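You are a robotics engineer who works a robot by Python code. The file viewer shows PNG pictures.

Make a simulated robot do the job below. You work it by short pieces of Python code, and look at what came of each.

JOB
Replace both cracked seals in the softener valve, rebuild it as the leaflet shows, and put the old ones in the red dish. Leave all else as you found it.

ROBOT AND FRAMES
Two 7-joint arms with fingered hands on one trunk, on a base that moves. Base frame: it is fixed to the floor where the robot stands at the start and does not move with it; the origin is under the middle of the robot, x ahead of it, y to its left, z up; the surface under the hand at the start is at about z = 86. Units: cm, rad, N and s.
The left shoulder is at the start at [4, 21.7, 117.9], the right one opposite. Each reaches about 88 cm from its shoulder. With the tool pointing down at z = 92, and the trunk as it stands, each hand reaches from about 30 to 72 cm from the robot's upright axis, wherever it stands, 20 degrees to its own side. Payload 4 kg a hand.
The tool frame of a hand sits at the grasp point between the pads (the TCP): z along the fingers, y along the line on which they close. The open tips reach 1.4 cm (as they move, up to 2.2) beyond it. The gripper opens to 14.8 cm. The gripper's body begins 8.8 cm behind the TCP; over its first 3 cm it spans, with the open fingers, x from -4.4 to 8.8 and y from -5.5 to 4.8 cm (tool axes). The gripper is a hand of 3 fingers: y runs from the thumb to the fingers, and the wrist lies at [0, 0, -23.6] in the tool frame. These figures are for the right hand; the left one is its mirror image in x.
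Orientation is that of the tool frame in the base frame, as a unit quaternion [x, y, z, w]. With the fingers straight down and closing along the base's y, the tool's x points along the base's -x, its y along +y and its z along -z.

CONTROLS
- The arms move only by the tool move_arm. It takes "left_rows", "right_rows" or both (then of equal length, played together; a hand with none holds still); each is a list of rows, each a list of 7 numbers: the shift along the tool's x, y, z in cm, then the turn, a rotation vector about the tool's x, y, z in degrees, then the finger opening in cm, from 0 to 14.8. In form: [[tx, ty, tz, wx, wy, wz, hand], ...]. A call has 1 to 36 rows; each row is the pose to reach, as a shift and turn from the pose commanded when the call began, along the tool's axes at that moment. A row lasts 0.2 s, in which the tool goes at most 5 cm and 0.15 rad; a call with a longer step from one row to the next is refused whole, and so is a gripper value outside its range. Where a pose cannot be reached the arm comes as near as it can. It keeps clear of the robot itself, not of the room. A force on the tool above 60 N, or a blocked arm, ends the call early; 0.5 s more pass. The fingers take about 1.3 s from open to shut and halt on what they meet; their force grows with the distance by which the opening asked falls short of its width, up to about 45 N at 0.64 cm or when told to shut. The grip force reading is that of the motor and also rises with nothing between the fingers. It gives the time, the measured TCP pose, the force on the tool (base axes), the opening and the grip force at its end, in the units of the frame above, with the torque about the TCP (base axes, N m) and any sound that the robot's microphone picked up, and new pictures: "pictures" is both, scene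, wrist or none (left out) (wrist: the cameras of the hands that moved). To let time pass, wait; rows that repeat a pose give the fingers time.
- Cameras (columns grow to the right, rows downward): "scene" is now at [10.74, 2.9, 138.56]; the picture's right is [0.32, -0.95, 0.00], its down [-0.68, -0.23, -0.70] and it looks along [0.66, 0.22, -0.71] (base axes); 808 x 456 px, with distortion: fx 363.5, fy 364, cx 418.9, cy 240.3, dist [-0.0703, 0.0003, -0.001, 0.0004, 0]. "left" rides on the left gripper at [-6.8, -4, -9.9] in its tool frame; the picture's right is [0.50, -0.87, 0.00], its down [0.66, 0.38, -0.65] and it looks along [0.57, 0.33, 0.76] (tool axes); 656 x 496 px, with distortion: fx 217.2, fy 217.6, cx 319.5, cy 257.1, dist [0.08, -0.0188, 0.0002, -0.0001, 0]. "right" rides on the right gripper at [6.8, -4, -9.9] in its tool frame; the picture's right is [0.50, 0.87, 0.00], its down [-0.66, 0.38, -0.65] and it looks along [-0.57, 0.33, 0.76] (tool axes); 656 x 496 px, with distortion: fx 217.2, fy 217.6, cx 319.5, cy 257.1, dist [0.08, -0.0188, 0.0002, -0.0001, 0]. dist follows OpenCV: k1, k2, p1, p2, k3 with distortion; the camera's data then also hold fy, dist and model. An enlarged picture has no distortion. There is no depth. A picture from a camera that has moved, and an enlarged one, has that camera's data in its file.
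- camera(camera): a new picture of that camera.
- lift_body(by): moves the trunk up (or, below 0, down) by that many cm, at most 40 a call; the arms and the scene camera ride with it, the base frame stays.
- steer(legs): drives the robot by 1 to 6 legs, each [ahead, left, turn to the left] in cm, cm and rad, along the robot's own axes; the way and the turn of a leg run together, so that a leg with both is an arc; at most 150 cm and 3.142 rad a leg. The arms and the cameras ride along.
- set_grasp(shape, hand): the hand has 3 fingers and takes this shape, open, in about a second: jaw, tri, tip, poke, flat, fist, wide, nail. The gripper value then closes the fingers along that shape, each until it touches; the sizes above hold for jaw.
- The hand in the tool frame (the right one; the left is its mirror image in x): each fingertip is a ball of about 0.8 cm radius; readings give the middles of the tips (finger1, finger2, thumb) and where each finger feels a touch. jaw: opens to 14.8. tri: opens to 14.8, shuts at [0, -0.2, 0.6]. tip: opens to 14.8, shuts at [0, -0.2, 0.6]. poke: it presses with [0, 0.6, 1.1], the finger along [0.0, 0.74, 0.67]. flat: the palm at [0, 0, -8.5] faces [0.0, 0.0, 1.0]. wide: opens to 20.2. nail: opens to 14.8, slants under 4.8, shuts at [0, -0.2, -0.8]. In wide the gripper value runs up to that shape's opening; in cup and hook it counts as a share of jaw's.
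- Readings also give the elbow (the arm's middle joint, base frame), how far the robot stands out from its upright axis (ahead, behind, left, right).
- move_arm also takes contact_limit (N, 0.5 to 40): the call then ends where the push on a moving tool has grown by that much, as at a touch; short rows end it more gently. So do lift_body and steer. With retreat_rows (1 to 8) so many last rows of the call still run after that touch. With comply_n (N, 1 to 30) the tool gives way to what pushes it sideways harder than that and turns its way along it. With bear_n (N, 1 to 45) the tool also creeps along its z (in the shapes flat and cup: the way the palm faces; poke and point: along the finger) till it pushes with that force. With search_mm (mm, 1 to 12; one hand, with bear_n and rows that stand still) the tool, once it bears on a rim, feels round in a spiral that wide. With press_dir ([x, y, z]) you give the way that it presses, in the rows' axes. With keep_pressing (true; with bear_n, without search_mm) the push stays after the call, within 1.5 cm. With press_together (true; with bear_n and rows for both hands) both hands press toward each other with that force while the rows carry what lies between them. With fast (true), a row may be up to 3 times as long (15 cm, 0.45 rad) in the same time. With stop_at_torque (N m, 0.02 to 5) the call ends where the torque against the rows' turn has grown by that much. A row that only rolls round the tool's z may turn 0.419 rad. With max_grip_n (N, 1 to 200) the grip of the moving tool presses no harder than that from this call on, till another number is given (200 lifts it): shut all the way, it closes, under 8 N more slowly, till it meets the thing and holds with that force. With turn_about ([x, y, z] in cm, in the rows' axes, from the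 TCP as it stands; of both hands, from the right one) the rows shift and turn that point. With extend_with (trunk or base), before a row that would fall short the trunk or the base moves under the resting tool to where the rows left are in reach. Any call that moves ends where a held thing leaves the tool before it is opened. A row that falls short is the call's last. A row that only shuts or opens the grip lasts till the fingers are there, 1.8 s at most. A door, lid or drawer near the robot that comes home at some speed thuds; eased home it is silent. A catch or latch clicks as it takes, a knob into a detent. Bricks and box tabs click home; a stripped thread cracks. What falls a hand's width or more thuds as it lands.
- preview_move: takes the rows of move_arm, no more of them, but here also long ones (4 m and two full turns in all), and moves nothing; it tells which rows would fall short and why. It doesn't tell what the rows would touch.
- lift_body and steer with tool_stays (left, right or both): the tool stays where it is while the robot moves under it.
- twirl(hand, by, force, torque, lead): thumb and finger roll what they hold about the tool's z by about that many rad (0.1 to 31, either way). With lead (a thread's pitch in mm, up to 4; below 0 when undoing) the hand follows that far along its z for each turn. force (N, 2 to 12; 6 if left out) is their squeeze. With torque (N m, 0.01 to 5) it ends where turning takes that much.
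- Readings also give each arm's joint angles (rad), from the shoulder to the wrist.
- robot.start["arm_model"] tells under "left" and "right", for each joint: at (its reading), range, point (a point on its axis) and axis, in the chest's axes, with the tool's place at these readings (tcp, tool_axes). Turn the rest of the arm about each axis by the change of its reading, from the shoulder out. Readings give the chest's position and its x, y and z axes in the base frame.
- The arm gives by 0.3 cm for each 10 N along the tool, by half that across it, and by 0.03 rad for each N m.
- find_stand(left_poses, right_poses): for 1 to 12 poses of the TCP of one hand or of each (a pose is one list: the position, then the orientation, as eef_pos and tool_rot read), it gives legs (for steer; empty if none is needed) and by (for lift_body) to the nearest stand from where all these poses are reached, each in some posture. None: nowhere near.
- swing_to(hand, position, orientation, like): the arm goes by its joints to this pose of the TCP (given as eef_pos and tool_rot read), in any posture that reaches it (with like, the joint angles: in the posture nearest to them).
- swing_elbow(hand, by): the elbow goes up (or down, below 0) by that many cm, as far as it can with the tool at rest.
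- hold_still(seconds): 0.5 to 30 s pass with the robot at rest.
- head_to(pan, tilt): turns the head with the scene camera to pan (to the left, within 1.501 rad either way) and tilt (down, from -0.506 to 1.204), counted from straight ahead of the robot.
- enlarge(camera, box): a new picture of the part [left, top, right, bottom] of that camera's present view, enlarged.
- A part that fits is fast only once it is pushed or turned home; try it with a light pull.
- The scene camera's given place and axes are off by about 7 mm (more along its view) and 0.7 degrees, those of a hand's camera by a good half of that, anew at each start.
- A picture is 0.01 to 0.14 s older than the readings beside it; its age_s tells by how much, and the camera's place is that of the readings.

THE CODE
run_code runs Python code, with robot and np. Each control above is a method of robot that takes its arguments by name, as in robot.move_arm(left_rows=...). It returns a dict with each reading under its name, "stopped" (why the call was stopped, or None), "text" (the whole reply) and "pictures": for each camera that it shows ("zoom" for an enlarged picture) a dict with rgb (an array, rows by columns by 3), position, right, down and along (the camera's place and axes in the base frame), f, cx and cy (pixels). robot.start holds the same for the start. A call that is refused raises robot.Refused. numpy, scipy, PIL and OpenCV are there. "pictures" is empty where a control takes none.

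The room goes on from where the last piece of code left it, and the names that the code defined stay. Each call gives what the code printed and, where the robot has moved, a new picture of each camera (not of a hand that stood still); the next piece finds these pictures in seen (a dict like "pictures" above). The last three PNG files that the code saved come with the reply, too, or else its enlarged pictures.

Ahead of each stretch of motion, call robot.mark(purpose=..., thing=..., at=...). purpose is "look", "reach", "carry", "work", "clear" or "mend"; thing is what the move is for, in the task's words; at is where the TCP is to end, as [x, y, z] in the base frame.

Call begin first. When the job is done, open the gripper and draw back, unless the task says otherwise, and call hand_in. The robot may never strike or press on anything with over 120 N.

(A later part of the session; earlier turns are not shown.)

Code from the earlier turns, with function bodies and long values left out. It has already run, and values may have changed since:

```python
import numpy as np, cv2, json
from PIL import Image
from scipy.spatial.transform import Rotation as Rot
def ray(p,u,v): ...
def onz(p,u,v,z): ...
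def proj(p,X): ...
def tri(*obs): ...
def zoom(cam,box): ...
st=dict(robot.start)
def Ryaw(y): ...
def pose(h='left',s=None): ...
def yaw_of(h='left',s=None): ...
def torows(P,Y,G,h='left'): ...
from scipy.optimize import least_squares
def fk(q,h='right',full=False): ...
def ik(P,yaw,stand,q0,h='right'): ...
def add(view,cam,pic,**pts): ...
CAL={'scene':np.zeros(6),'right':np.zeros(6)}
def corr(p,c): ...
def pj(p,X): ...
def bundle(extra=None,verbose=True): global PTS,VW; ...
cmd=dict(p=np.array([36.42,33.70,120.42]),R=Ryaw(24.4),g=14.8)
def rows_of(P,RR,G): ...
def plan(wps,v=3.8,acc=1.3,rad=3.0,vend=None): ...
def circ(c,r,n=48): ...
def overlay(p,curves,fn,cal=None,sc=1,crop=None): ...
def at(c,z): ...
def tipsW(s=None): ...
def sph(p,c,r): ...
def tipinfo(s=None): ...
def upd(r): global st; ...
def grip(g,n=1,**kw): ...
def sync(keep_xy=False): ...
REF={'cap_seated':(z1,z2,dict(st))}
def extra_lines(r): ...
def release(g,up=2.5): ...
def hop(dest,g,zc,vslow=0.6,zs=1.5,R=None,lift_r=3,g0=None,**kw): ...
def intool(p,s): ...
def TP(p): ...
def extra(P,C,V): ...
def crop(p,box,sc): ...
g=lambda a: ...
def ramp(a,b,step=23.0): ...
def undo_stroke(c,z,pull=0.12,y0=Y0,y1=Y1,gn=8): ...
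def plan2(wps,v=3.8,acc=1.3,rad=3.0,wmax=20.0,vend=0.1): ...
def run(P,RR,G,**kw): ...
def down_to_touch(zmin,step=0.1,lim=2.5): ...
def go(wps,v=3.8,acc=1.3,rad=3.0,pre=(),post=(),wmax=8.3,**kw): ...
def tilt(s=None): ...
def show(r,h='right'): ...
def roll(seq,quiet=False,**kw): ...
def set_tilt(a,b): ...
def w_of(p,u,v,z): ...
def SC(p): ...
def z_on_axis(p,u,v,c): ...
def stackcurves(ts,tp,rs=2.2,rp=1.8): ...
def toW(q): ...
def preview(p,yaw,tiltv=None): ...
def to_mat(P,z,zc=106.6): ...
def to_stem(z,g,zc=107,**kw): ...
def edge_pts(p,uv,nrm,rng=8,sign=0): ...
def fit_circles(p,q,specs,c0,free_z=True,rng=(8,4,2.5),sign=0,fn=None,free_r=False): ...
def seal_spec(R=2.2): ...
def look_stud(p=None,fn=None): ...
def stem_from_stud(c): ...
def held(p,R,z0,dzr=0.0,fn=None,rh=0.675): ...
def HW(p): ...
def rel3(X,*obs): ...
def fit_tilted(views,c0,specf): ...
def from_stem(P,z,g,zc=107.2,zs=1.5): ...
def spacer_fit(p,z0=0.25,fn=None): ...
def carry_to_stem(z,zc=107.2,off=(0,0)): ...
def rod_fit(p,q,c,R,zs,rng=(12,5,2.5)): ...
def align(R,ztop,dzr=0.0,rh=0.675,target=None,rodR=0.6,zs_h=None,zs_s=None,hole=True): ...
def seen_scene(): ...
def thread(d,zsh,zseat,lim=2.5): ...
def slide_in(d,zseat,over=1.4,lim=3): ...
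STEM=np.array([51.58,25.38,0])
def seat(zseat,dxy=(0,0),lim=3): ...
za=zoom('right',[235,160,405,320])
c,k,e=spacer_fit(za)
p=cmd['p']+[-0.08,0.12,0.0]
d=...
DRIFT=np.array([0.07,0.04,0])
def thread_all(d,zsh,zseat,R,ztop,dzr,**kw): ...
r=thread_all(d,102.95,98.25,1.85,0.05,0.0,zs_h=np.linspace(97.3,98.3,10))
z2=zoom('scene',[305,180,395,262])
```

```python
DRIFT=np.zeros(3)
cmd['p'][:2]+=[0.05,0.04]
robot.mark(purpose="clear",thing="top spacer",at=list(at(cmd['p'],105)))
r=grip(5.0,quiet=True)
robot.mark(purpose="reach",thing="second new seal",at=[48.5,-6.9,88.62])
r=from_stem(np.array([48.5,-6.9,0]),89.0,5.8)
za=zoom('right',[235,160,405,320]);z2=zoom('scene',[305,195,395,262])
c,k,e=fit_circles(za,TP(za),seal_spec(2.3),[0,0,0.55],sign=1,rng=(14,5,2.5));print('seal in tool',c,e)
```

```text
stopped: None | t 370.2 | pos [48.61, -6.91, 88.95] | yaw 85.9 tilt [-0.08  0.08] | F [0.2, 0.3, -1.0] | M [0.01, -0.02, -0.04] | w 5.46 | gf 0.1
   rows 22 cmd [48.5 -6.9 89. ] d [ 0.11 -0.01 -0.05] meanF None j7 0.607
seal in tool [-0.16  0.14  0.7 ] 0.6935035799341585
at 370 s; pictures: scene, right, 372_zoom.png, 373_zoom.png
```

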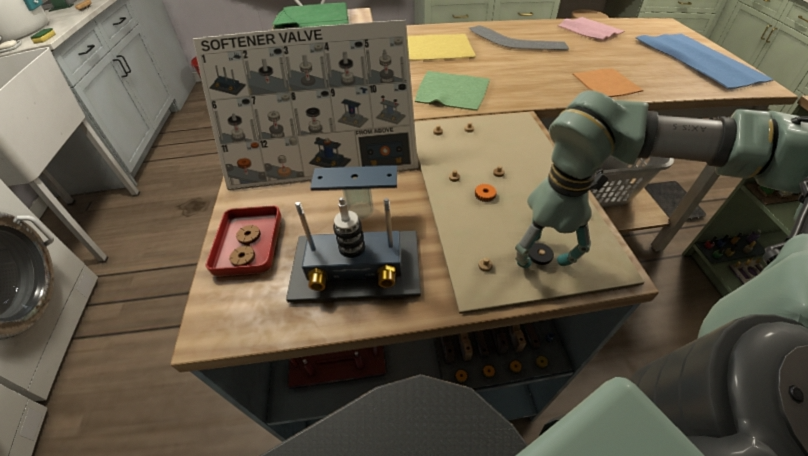

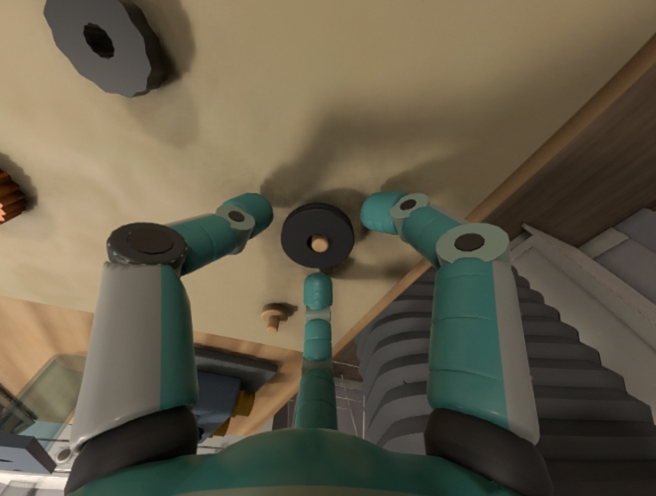

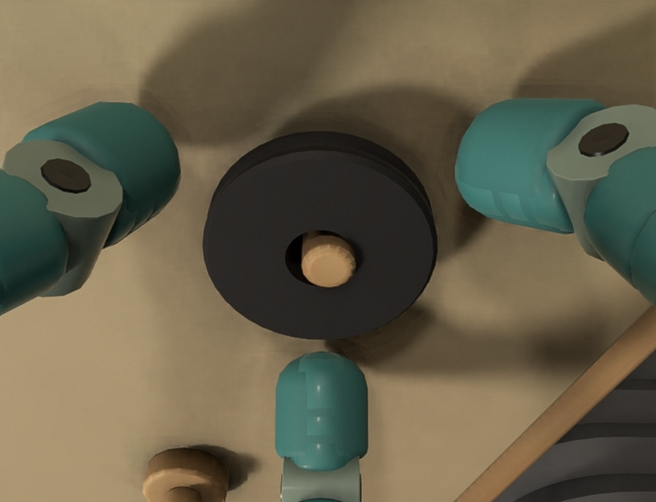

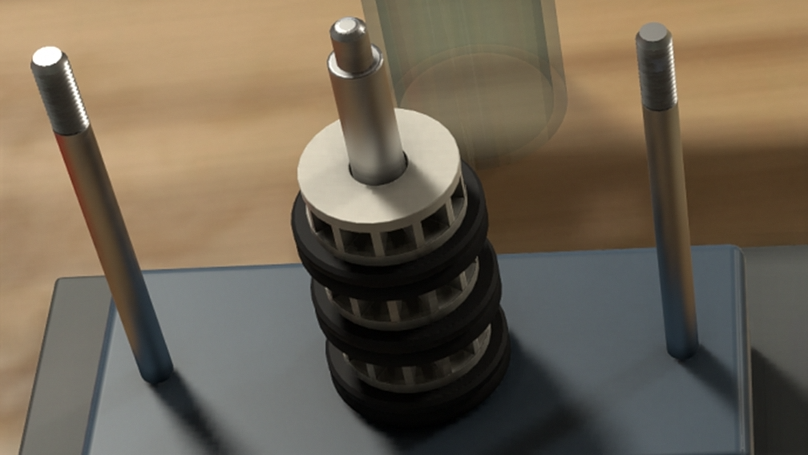

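```python
p=cmd['p']+[-0.1,0.1,-0.42]
r=run([cmd['p']+[-0.05,0.05,-0.25],p,p,p],None,[5.6,5.3,0,0],max_grip_n=7);tipinfo()
if 3.4<r['right_grip_width']<4.4 and r['right_grip_force']>3:
    robot.mark(purpose="carry",thing="second new seal",at=list(at(STEM,99.1)))
    r=carry_to_stem(103.8,off=(-0.04,0));tipinfo()
    d=align(2.3,0.1,dzr=0.12,zs_h=np.linspace(98.7,99.6,10),zs_s=np.linspace(99.3,100.6,12))
```

```text
stopped: None | t 372.1 | pos [48.38, -6.73, 88.72] | yaw 85.9 tilt [-0.08  0.08] | F [-0.3, 1.0, 0.5] | M [0.02, 0.01, 0.01] | w 3.76 | gf 4.9
   rows 4 cmd [48.4  -6.8  88.58] d [-0.02  0.07  0.14] meanF [-0.13, -0.05, 0.31] j7 0.625
   tips [[2.38, 1.42, 0.61], [-2.18, 1.28, 0.63], [0.03, -2.74, 0.58]] centre tool [ 0.14 -0.06] dia 3.76 world [48.43 -6.88 88.11] {'right_touch': [[1.93, 1.03, 0.63], [-1.68, 1.06, 0.69], [0.07, -2.19, 0.63]]}
stopped: None | t 377.6 | pos [51.54, 25.49, 104.0] | yaw 85.9 tilt [0. 0.] | F [-0.1, -0.3, -0.7] | M [0.0, -0.02, -0.03] | w 3.74 | gf 4.9
   rows 21 cmd [ 51.54  25.38 103.8 ] d [0.   0.11 0.2 ] meanF None j7 0.984
   tips [[2.38, 1.42, 0.61], [-2.18, 1.28, 0.63], [0.07, -2.75, 0.59]] centre tool [ 0.14 -0.07] dia 3.77 world [ 51.6   25.34 103.39] {'right_touch': [[2.11, 1.0, 0.58], [-1.59, 1.01, 0.58], [0.13, -2.17, 0.57]]}
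   right lateral 0.012 fit 1.08 1.01 0.47 0.984 full [ 0.01 -0.05]
   scene lateral -0.001 fit 0.02 1.02 0.51 0.964 full [-0.2  -0.03]
   stem - hole [-0.01 -0.  ]
at 378 s; pictures: scene, right, a.png
```

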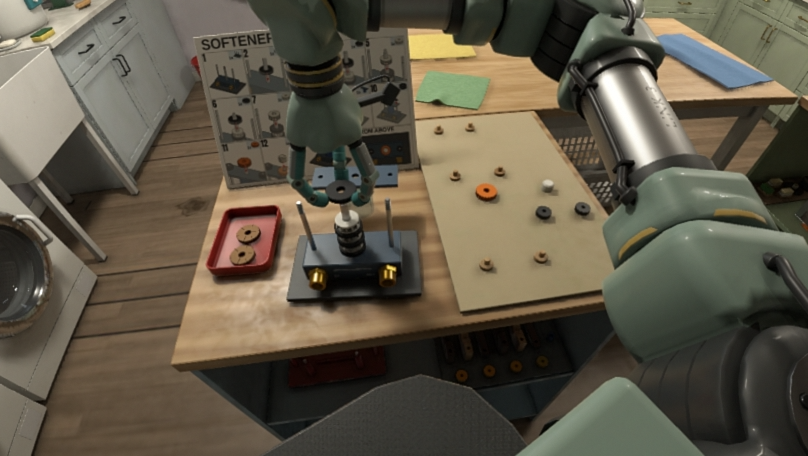

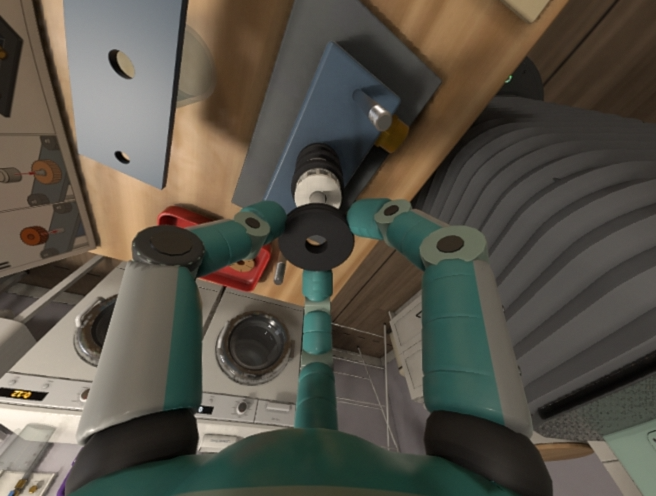

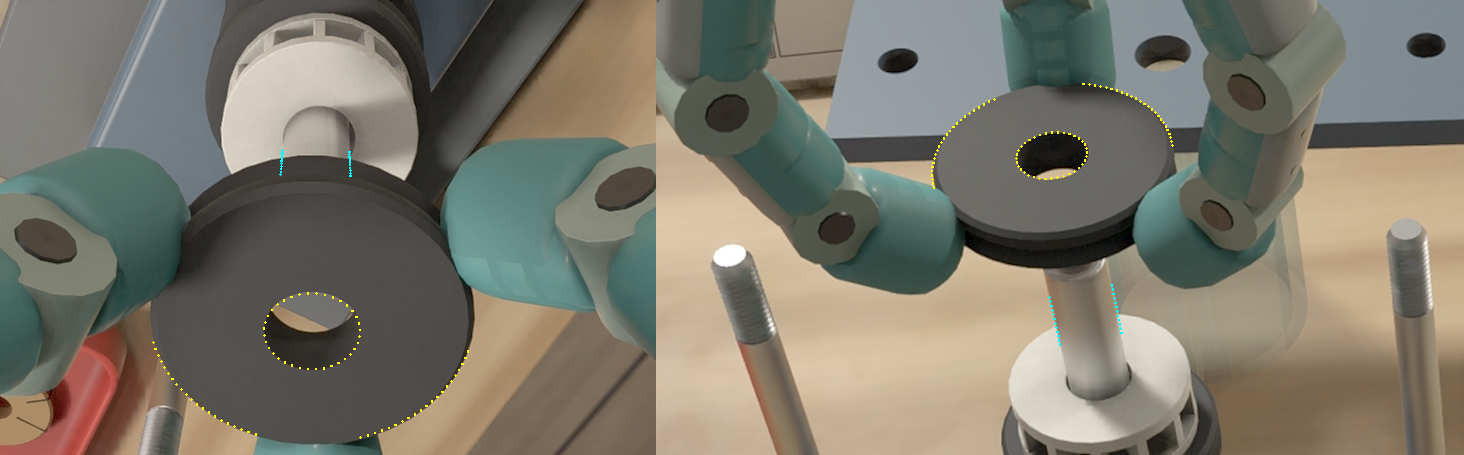

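```python
r=thread(np.array([-0.03,0,0]),102.3,99.1,lim=3);tipinfo()
z1=zoom('right',[285,215,345,265]);Image.fromarray(g(z1['rgb'])).save('a.png');z2=zoom('scene',[318,183,368,221] if cmd['p'][2]>101 else [305,180,395,262]);Image.fromarray(g(z2['rgb'])).save('b.png')
```

```text
stopped: stopped in row 20 (right hand): the forc | t 382.2 | pos [51.36, 25.39, 98.98] | yaw 85.8 tilt [-0.08  0.08] | F [0.2, 0.4, -1.2] | M [0.03, 0.01, 0.01] | w 3.52 | gf 6.0
   rows 20 cmd [51.51 25.38 98.7 ] d [-0.15  0.01  0.28] meanF None j7 1.044
   >> ["stopped in row 20 (right hand): the force on the tool changed by as much as was asked; the commanded pose now lies on the row's line, as far along as the tool got"]
   tips [[2.08, 1.21, 0.51], [-2.01, 1.08, 0.46], [-0.02, -2.58, 0.55]] centre tool [ 0.08 -0.16] dia 3.25 world [51.51 25.3  98.47] {'right_touch': [[1.86, 1.0, 0.53], [-1.69, 0.95, 0.48], [-0.02, -2.32, 0.63]]}
at 382 s; pictures: scene, right, a.png, b.png
```

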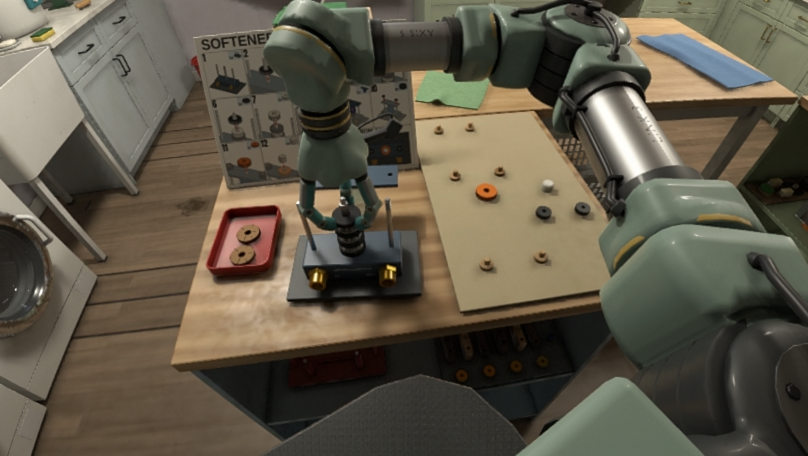

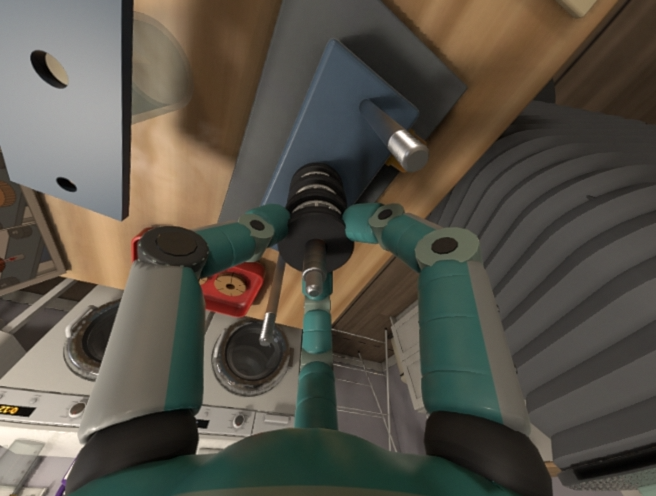

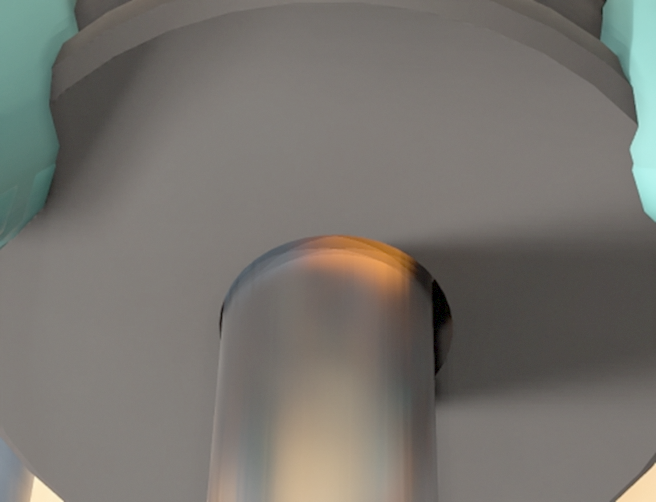

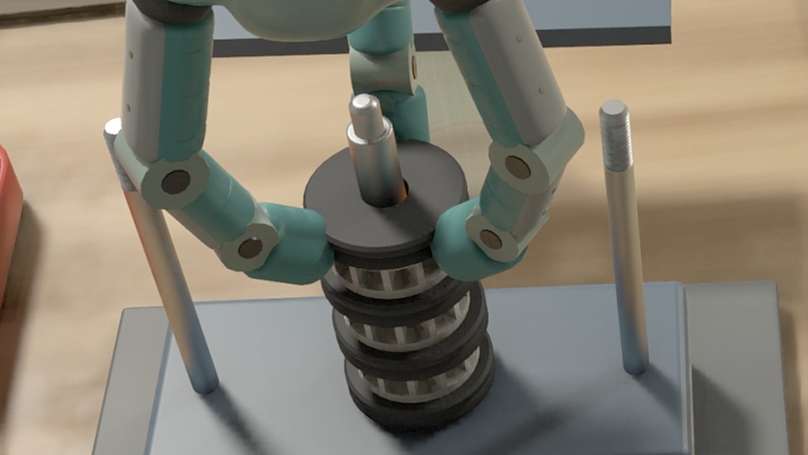

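```python
def plate_pts(x,dims,da=0):
    a,b,hx,hr,cr=dims;L=[];
    ts=np.linspace(-0.96,0.96,40)+da/10;ss=np.linspace(-0.9,0.9,16)+da/3
    L+=[np.c_[a*ts,b+0*ts],np.c_[a*ts,-b+0*ts],np.c_[a+0*ss,b*ss],np.c_[-a+0*ss,b*ss]]
    an=np.radians(np.arange(0,360,20.))+da
    for cx,rr in ((hx,hr),(-hx,hr),(0,cr)): L.append(np.c_[cx+rr*np.cos(an),rr*np.sin(an)])
    P=np.vstack(L);P=np.c_[P,0*P[:,0]]
    return x[:3]+Rot.from_rotvec(x[3:6]).apply(P)
DIMS=np.array([7.9,2.8,6.4,0.55,0.7])
def plate_fit(p,x0,free_dims=False,fix_z=False,fn=None,rngs=(14,7,3,2)):
    q=TP(p);x=np.r_[x0,DIMS];H,W=p['rgb'].shape[:2]
    for rg in rngs:
        uv=pj(q,plate_pts(x,x[6:]));tn=pj(q,plate_pts(x,x[6:],1e-3))-uv;tn/=np.linalg.norm(tn,axis=1)[:,None];n=np.c_[tn[:,1],-tn[:,0]]
        ok=(uv[:,0]>4)&(uv[:,0]<W-4)&(uv[:,1]>4)&(uv[:,1]<H-4)
        e,w=edge_pts(p,uv,n,rg)
        f=lambda y:np.r_[(((pj(q,plate_pts(y,y[6:]))-e)*n).sum(1))[ok],(y[6:]-DIMS)*(1 if free_dims else 1e3),(y[2]-x0[2])*(300 if fix_z else 0)]
        s=least_squares(f,x,loss='cauchy',f_scale=0.6);x=s.x
    if fn:
        pg=dict(p);pg.update({a:q[a] for a in ('position','right','down','along')});pg['rgb']=g(p['rgb']);overlay(pg,[plate_pts(x,x[6:])],fn,None,2)
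    print('   plate in tool',x[:3],'rot',np.degrees(x[3:6]),'dims',x[6:] if free_dims else '','res',round(float(np.median(np.abs(s.fun))),2))
    return x
x=plate_fit(REF['housing_seated'][0],[0,-1.5,0.3,0,0,0],free_dims=True,fix_z=True,fn='a.png');DIMS=x[6:].copy()
xs=plate_fit(REF['housing_seated'][0],x[:6])
xu=plate_fit(REF['housing_up'][0],[0,-1.7,0.2,0,0,0])
xp=plate_fit(REF['housing_parked'][0],[0.1,-1.55,0.3,0,0,0],fn='b.png')
print(REF['housing_parked'][2]['right_eef_pos'],REF['housing_seated'][2]['right_eef_pos'])
```

```text
plate in tool [-0.07 -1.57  0.3 ] rot [ 0.14 -0.22  0.04] dims [7.94 2.84 6.49 0.42 0.68] res 0.3
   plate in tool [-0.07 -1.57  0.3 ] rot [ 0.18 -0.19  0.03] dims  res 0.35
   plate in tool [-0.18 -1.87  0.22] rot [-1.77  1.69  1.22] dims  res 0.29
   plate in tool [ 0.12 -1.84  0.31] rot [-0.55 -0.05  0.74] dims  res 0.23
[63.86, 24.65, 95.1] [50.01, 25.46, 100.34]
at 382 s; pictures: a.png, b.png
```

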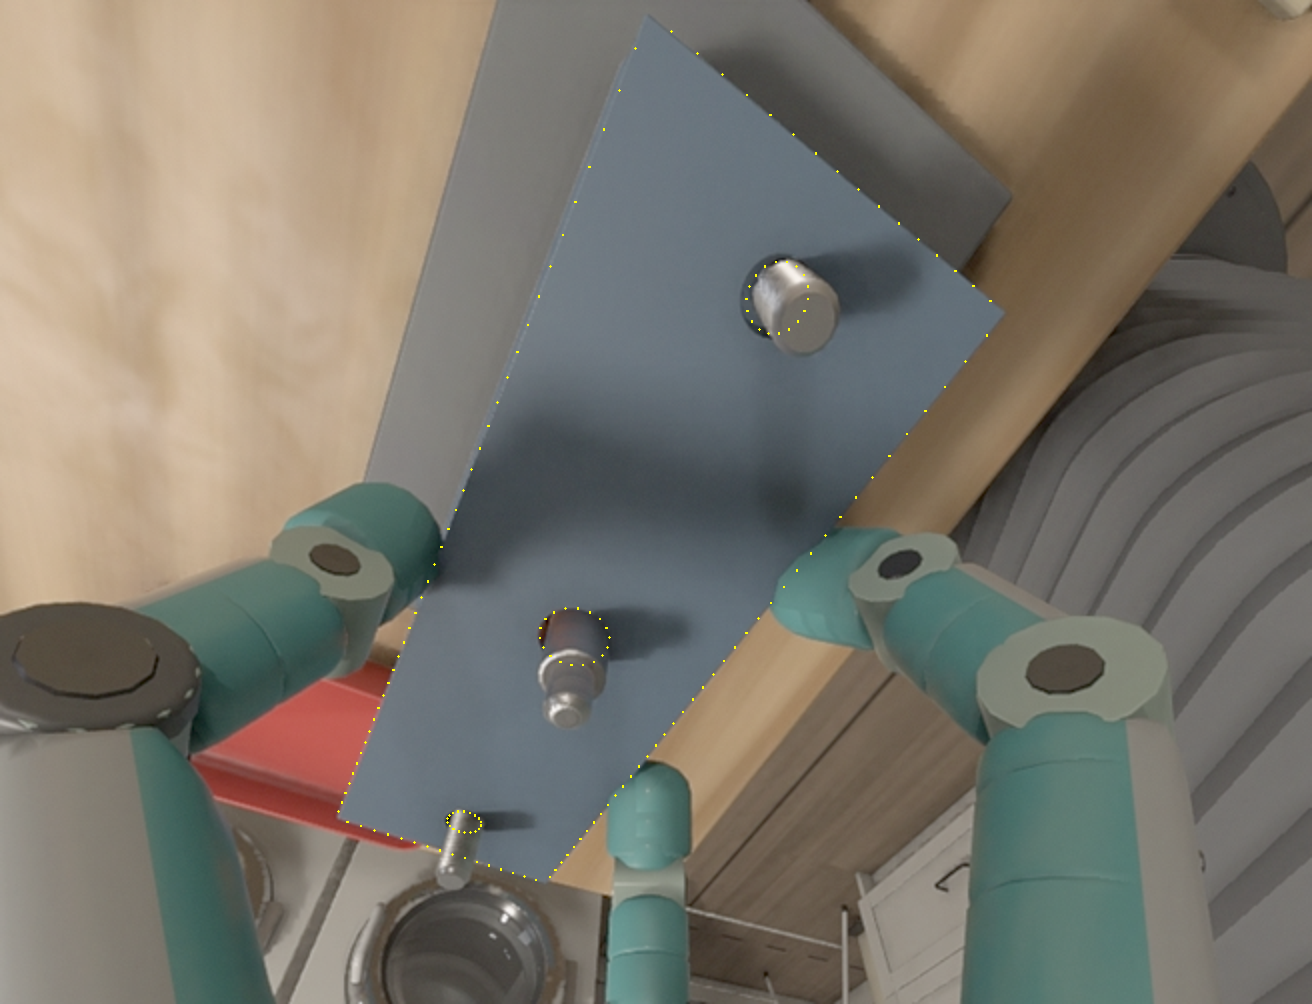

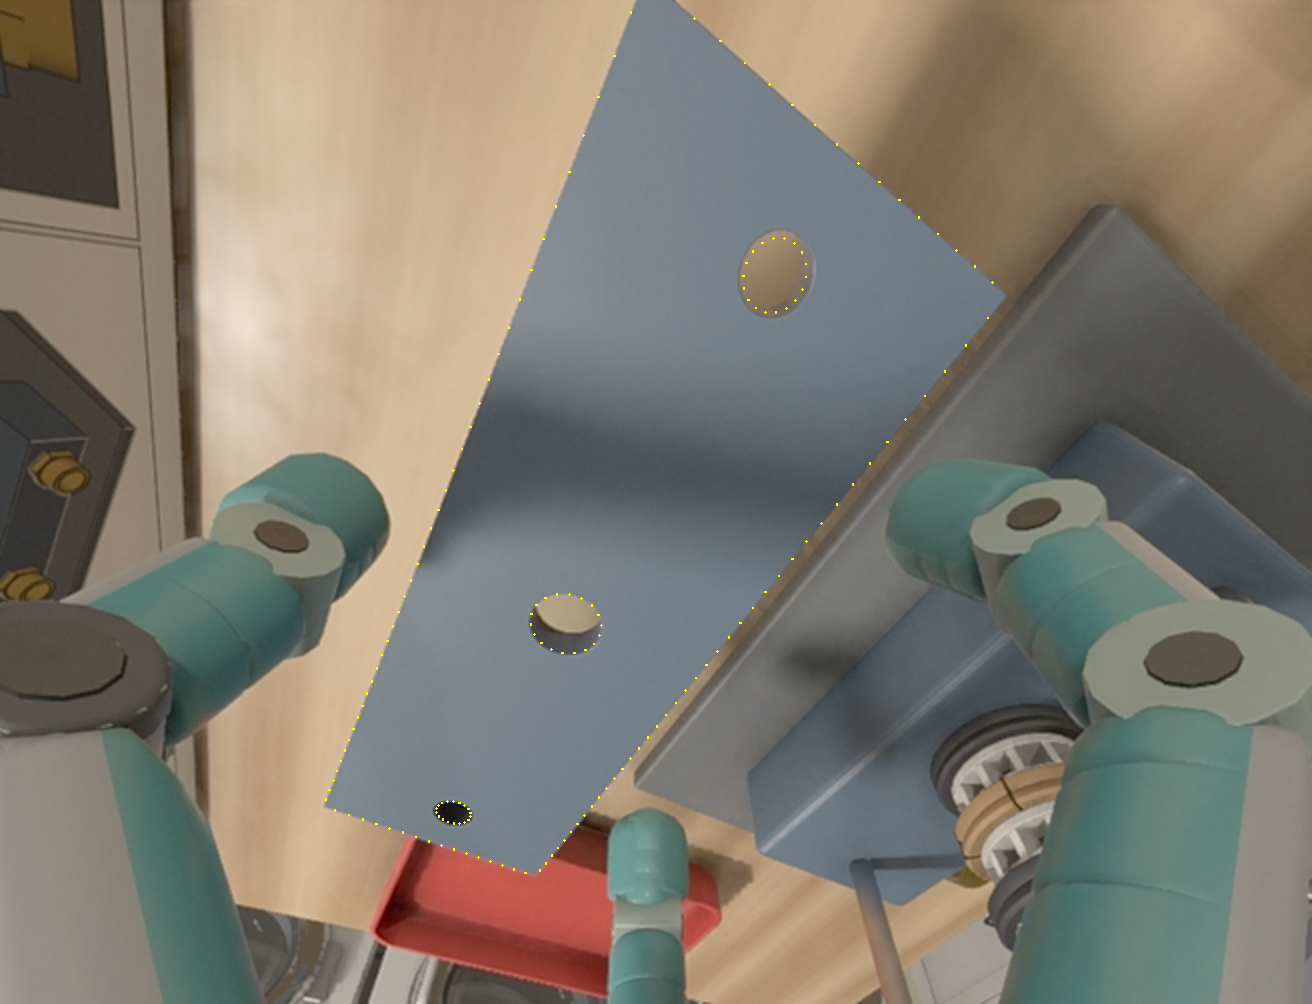

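```python
DIMS=np.array([7.94,2.84,6.44,0.5,0.7])
x=plate_fit(REF['housing_parked'][0],xp[:6],free_dims=True,fix_z=True);DIMS=x[6:].copy()
robot.mark(purpose="clear",thing="second new seal",at=list(at(cmd['p'],105)))
r=grip(5.5,quiet=True)
HP2=np.array([64.2,24.52,0])
robot.mark(purpose="reach",thing="housing",at=list(at(HP2,95.15)))
r=go([dict(p=at(cmd['p'],104),r=0,v=2.6),dict(p=at(cmd['p'],107),r=2.5),dict(p=at(HP2,107),g=9.4,yaw=85.2,r=5),dict(p=at(HP2,97.2),g=9.8,r=0),dict(p=at(HP2,95.15),v=0.6)])
z1=zoom('right',[170,0,470,360]);x=plate_fit(z1,[0,-1.5,0.35,0,0,0],fn='a.png');z2=zoom('scene',[305,195,395,262]);Image.fromarray(z2['rgb']).save('b.png')
```

```text
plate in tool [ 0.11 -1.84  0.31] rot [-0.72  0.09  0.73] dims [7.95 2.84 6.51 0.49 0.68] res 0.22
stopped: None | t 387.1 | pos [64.13, 24.25, 95.1] | yaw 85.4 tilt [-0.24  0.09] | F [-1.5, 0.1, 1.1] | M [-0.01, 0.04, -0.04] | w 9.64 | gf 0.1
   rows 16 cmd [64.2  24.52 95.15] d [-0.07 -0.27 -0.05] meanF None j7 0.642
   plate in tool [-0.08 -1.5   0.28] rot [-0.91 -0.2   0.27] dims  res 0.24
at 387 s; pictures: scene, right, a.png, b.png
```

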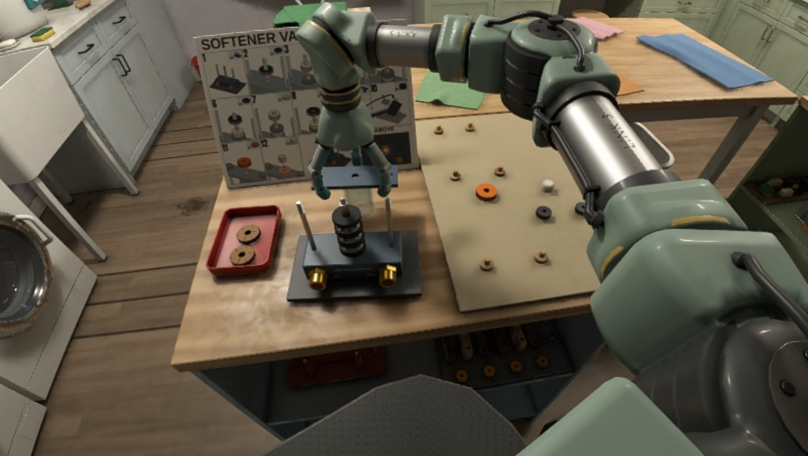

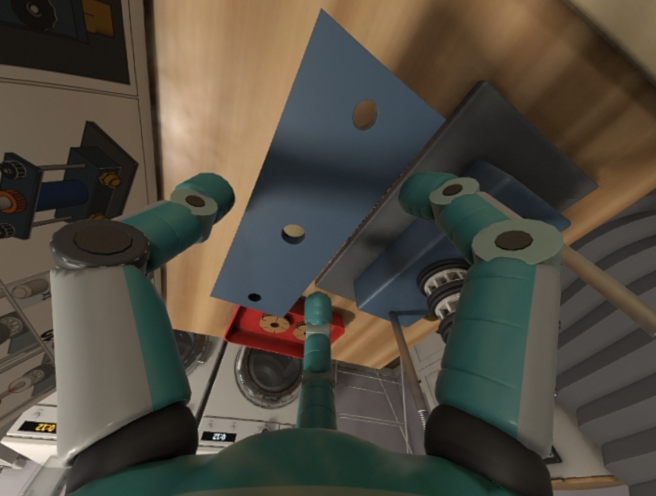

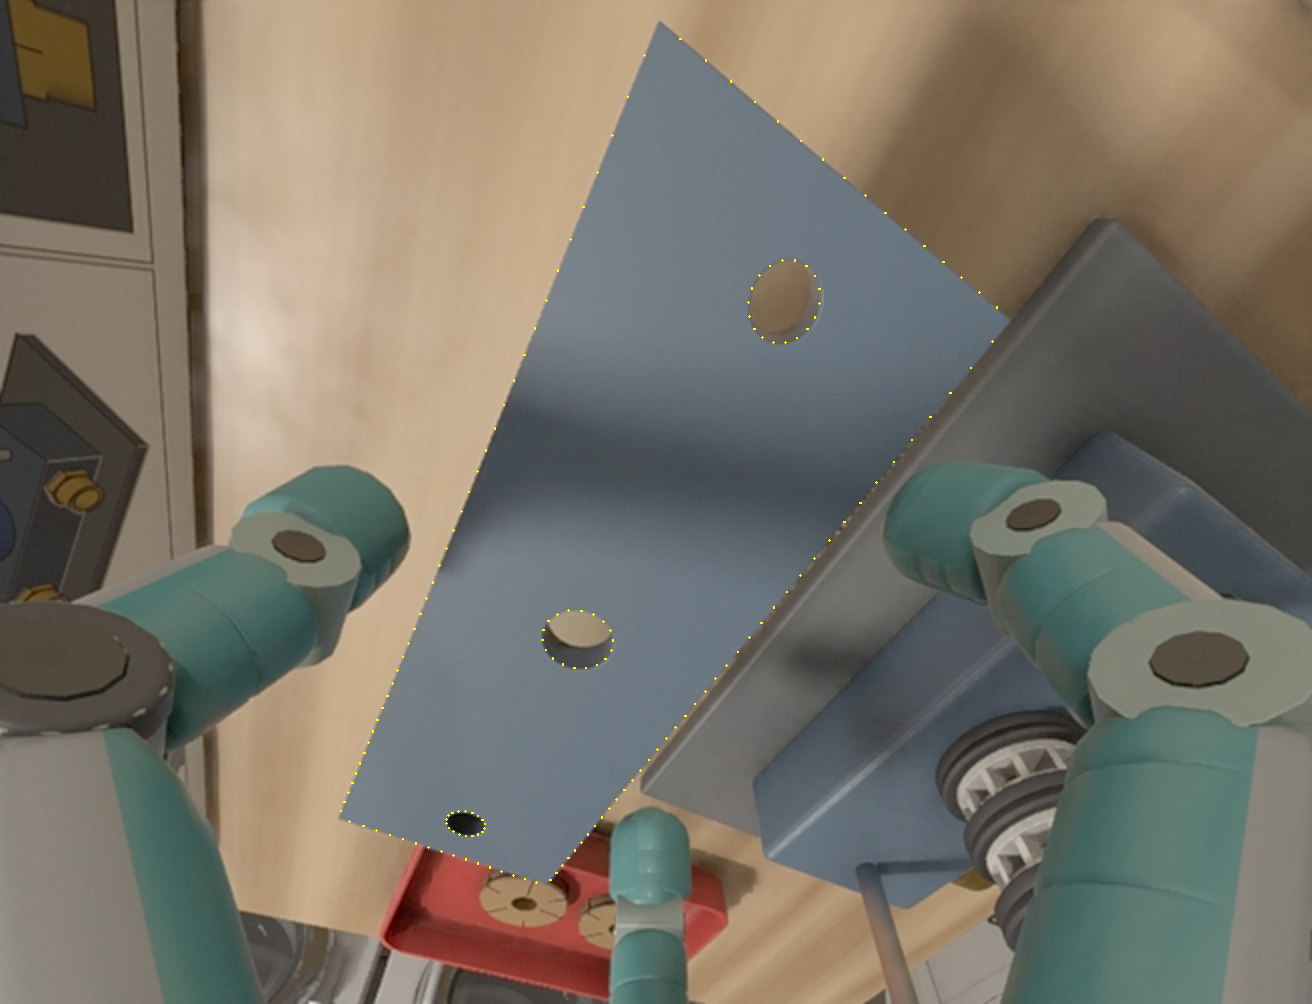

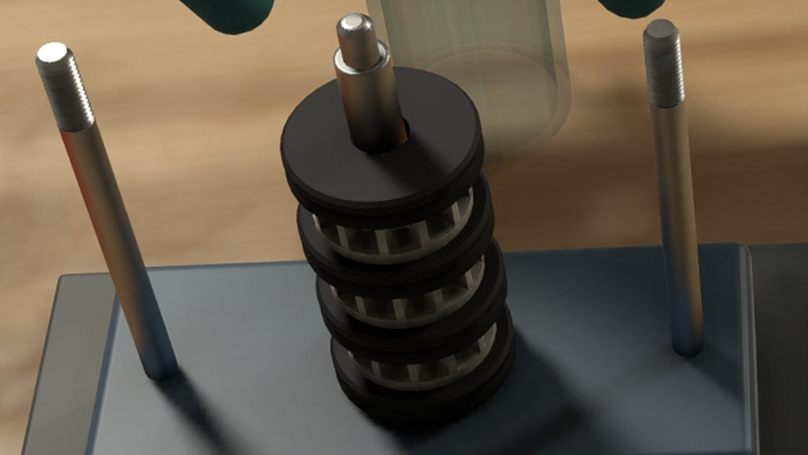

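```python
p=cmd['p']+[0.3,0.05,0.05]
r=run([p,p,p,p,p,p],None,[9.2,8.4,0,0,0,0],max_grip_n=9);tipinfo()
z1=zoom('right',[170,0,470,360]);x=plate_fit(z1,[0,-1.25,0.3,0,0,0],fn='a.png')
```

```text
stopped: None | t 389.5 | pos [64.49, 24.39, 95.12] | yaw 85.4 tilt [-0.16  0.01] | F [0.0, -0.1, 0.0] | M [0.01, 0.03, -0.06] | w 6.9 | gf 9.2
   rows 6 cmd [64.5  24.57 95.2 ] d [-0.01 -0.18 -0.08] meanF [-0.17, -0.07, 0.09] j7 0.632
   tips [[3.03, 1.98, 0.46], [-3.06, 2.2, 0.5], [-0.02, -4.74, 0.67]] centre tool [-0.11 -0.65] dia 6.59 world [65.14 24.45 94.57] {'right_touch': [[3.11, 1.48, 0.51], [-3.07, 1.47, 0.53], [0.02, -4.05, 0.53]]}
   plate in tool [-0.01 -1.31  0.22] rot [-1.3  -0.09 -0.45] dims  res 0.24
at 390 s; pictures: scene, right, a.png
```

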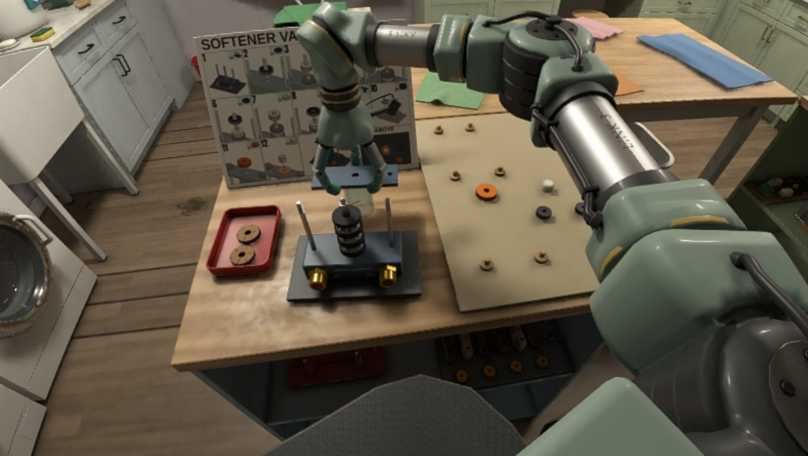

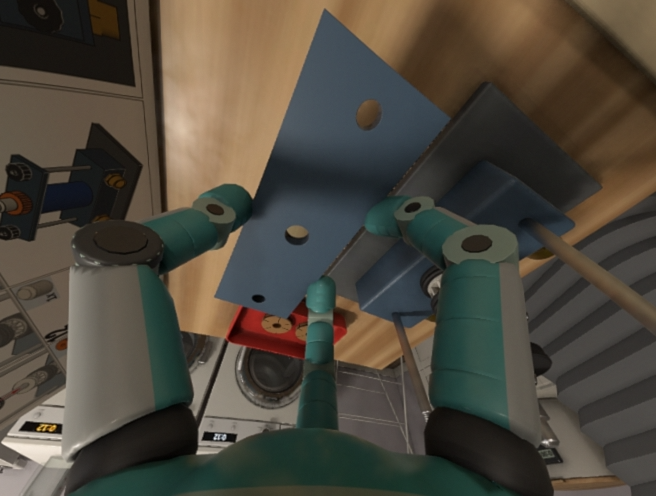

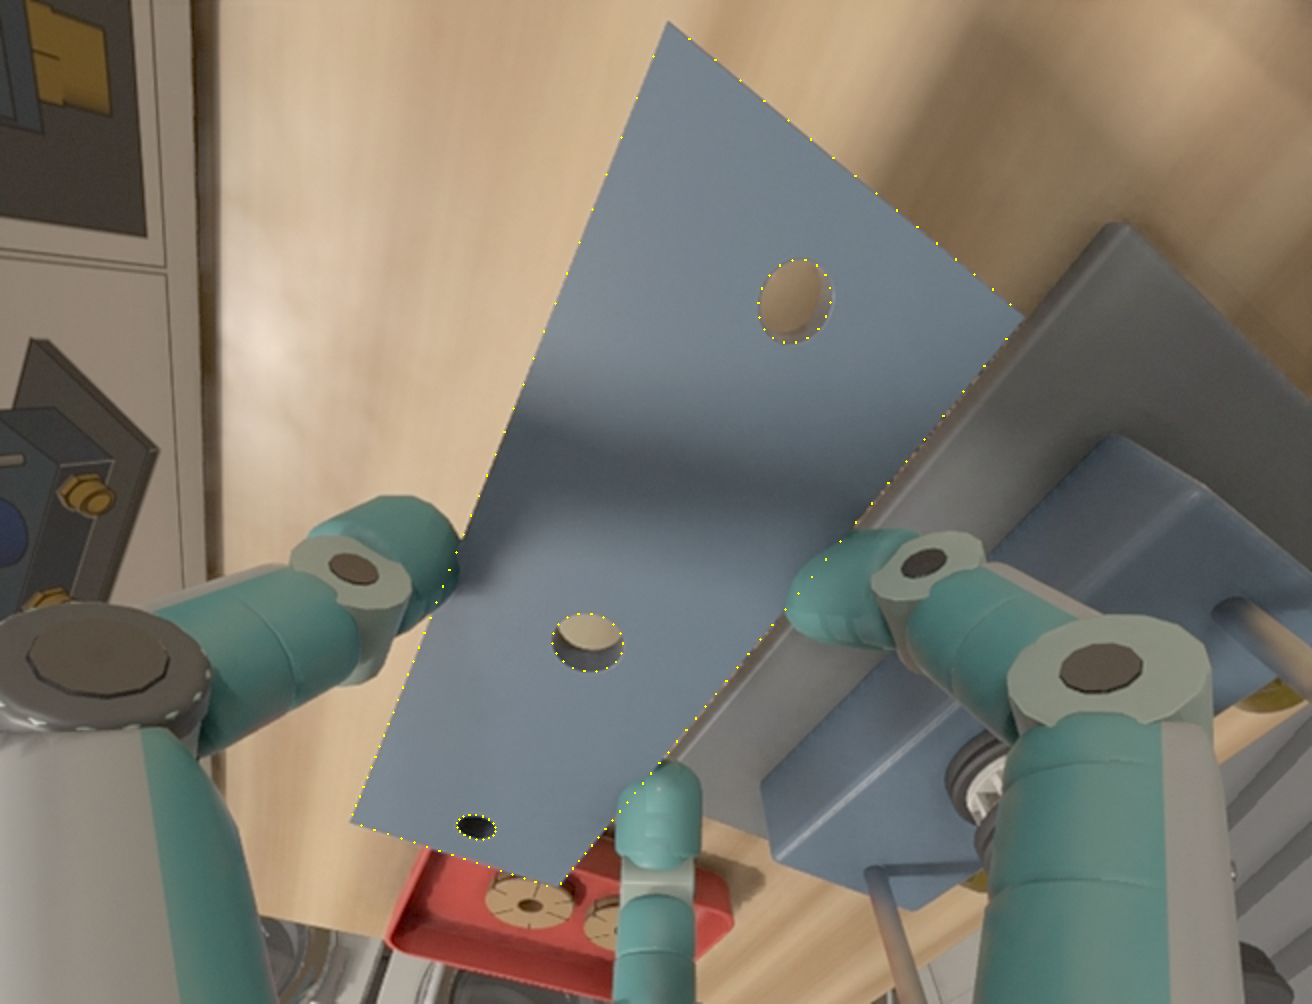

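```python
HY=85.6;HG=STEM+Ryaw(HY).apply([0,1.45,0]);print(HG)
robot.mark(purpose="carry",thing="housing",at=list(at(HG,100.3)))
r=go([dict(p=cmd['p']+[0,0,1.5],v=0.7,r=0),dict(p=at(cmd['p'],113.6),r=4.5),dict(p=at(HG,113.6),yaw=HY,r=1.2),dict(p=at(HG,110),v=1.2,r=0),dict(p=at(HG,108.9),v=0.4)],v=2.6,acc=0.8);tipinfo()
z1=zoom('right',[170,0,470,360]);x=plate_fit(z1,[0,-1.5,0.25,0,0,0],fn='a.png');z2=zoom('scene',[255,130,430,262]);Image.fromarray(z2['rgb']).save('b.png')
```

```text
[50.13 25.49  0.  ]
stopped: None | t 394.2 | pos [50.15, 25.53, 108.93] | yaw 85.4 tilt [-0.25 -0.07] | F [-0.9, 0.7, -0.6] | M [-0.01, 0.02, 0.0] | w 6.92 | gf 8.9
   rows 21 cmd [ 50.13  25.49 108.9 ] d [0.02 0.04 0.03] meanF None j7 0.963
   tips [[3.08, 1.89, 0.59], [-3.23, 1.9, 0.51], [0.0, -4.74, 0.65]] centre tool [-0.08 -0.67] dia 6.54 world [ 50.82  25.55 108.34] {'right_touch': [[3.19, 1.25, 0.54], [-3.23, 1.25, 0.47], [0.04, -4.27, 0.62]]}
   plate in tool [-0.05 -1.5   0.28] rot [-0.64 -0.09 -0.05] dims  res 0.33
at 394 s; pictures: scene, right, a.png, b.png
```

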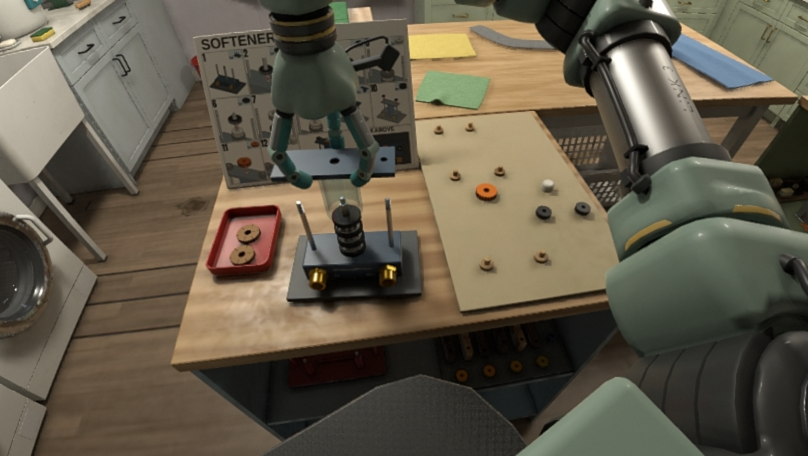

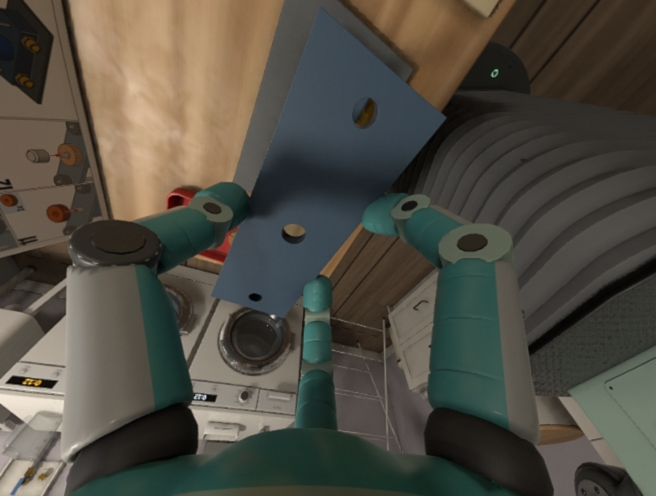

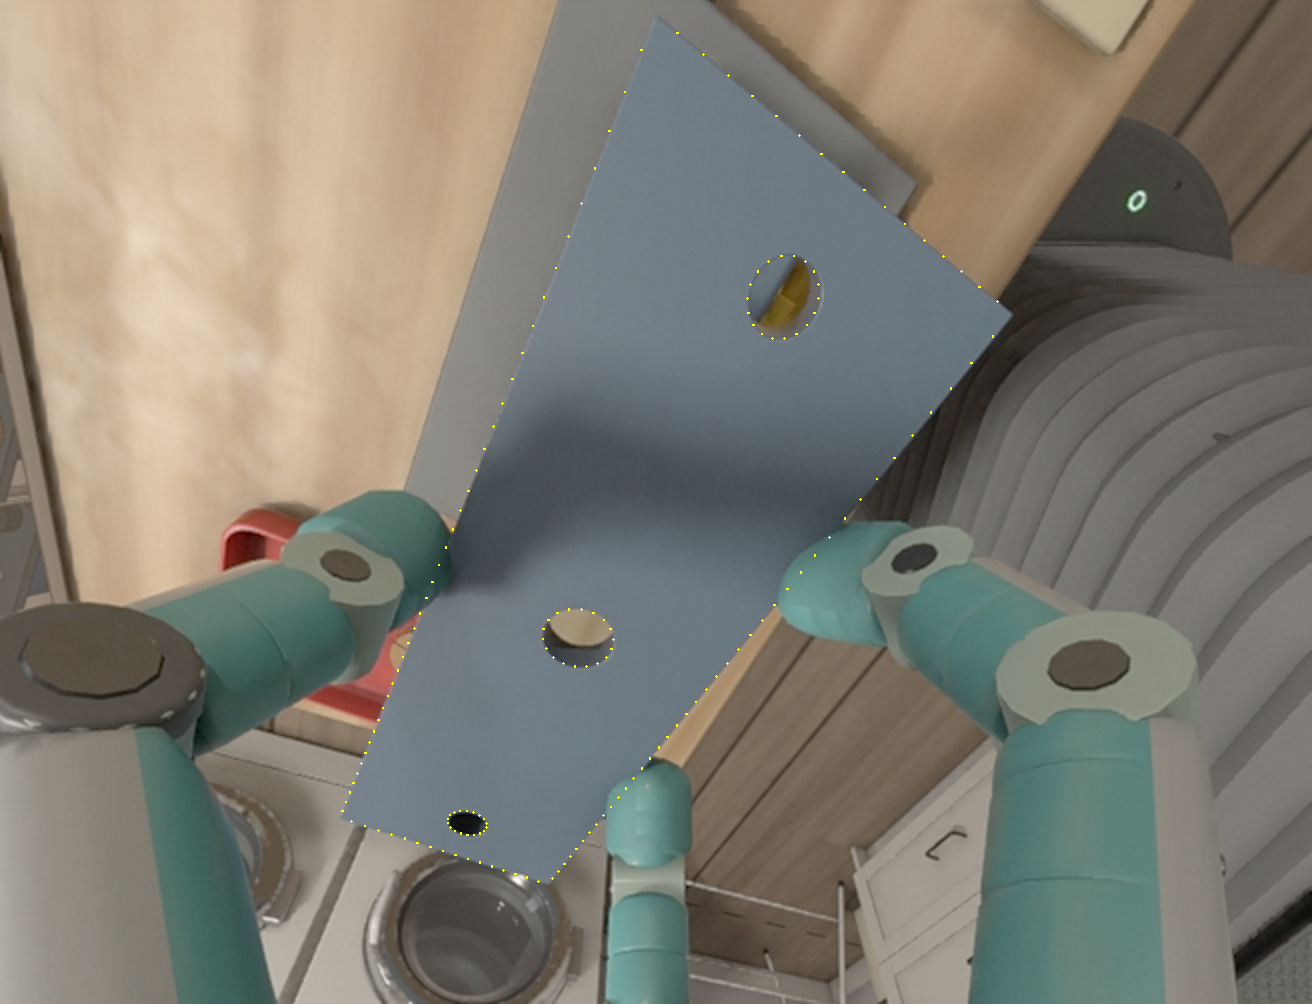

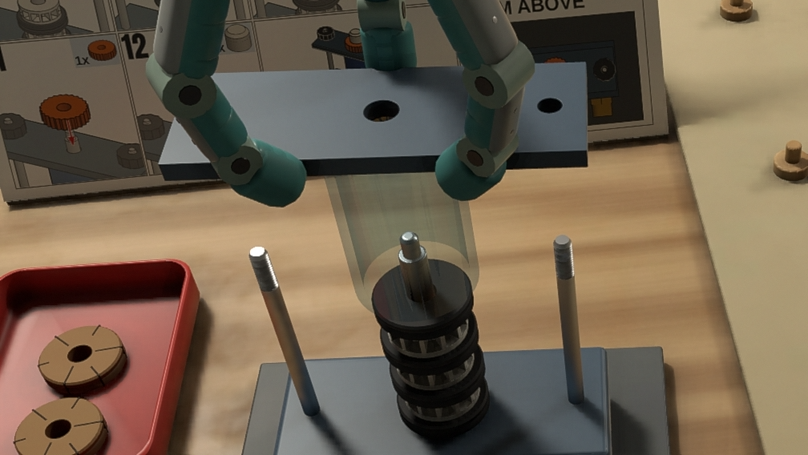

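```python
z2=zoom('scene',[305,180,390,240]);q=SC(z2)
c,n3,mk,e1,k1=rod_fit(z2,q,STEM,0.6,np.linspace(99.8,101.1,10));print('stem',c)
ac=np.degrees(np.arctan2(*(q['position']-at(STEM,0))[[1,0]]))
cc,k,e2=fit_circles(z2,q,[(2.3,-0.12,ac+np.arange(85,276,4.))],at(c,99.05),free_z=False,free_r=True,rng=(10,5,3));print('seal',cc,k,e2)
zt=st['right_eef_pos'][2]-0.28-8.65
cur=[circ(at(c,zt),2.75),circ(at(c,zt+4),2.75),circ(at(c,zt),2.45)]
pg=dict(z2);pg['rgb']=z2['rgb'];overlay(pg,cur,'a.png',CAL['scene']+VW['s2'],2)
```

```text
stem [51.59 25.33  0.  ]
seal [51.7  25.29 99.05] 0.956458305101512 0.03019155956724922
at 394 s; pictures: a.png
```

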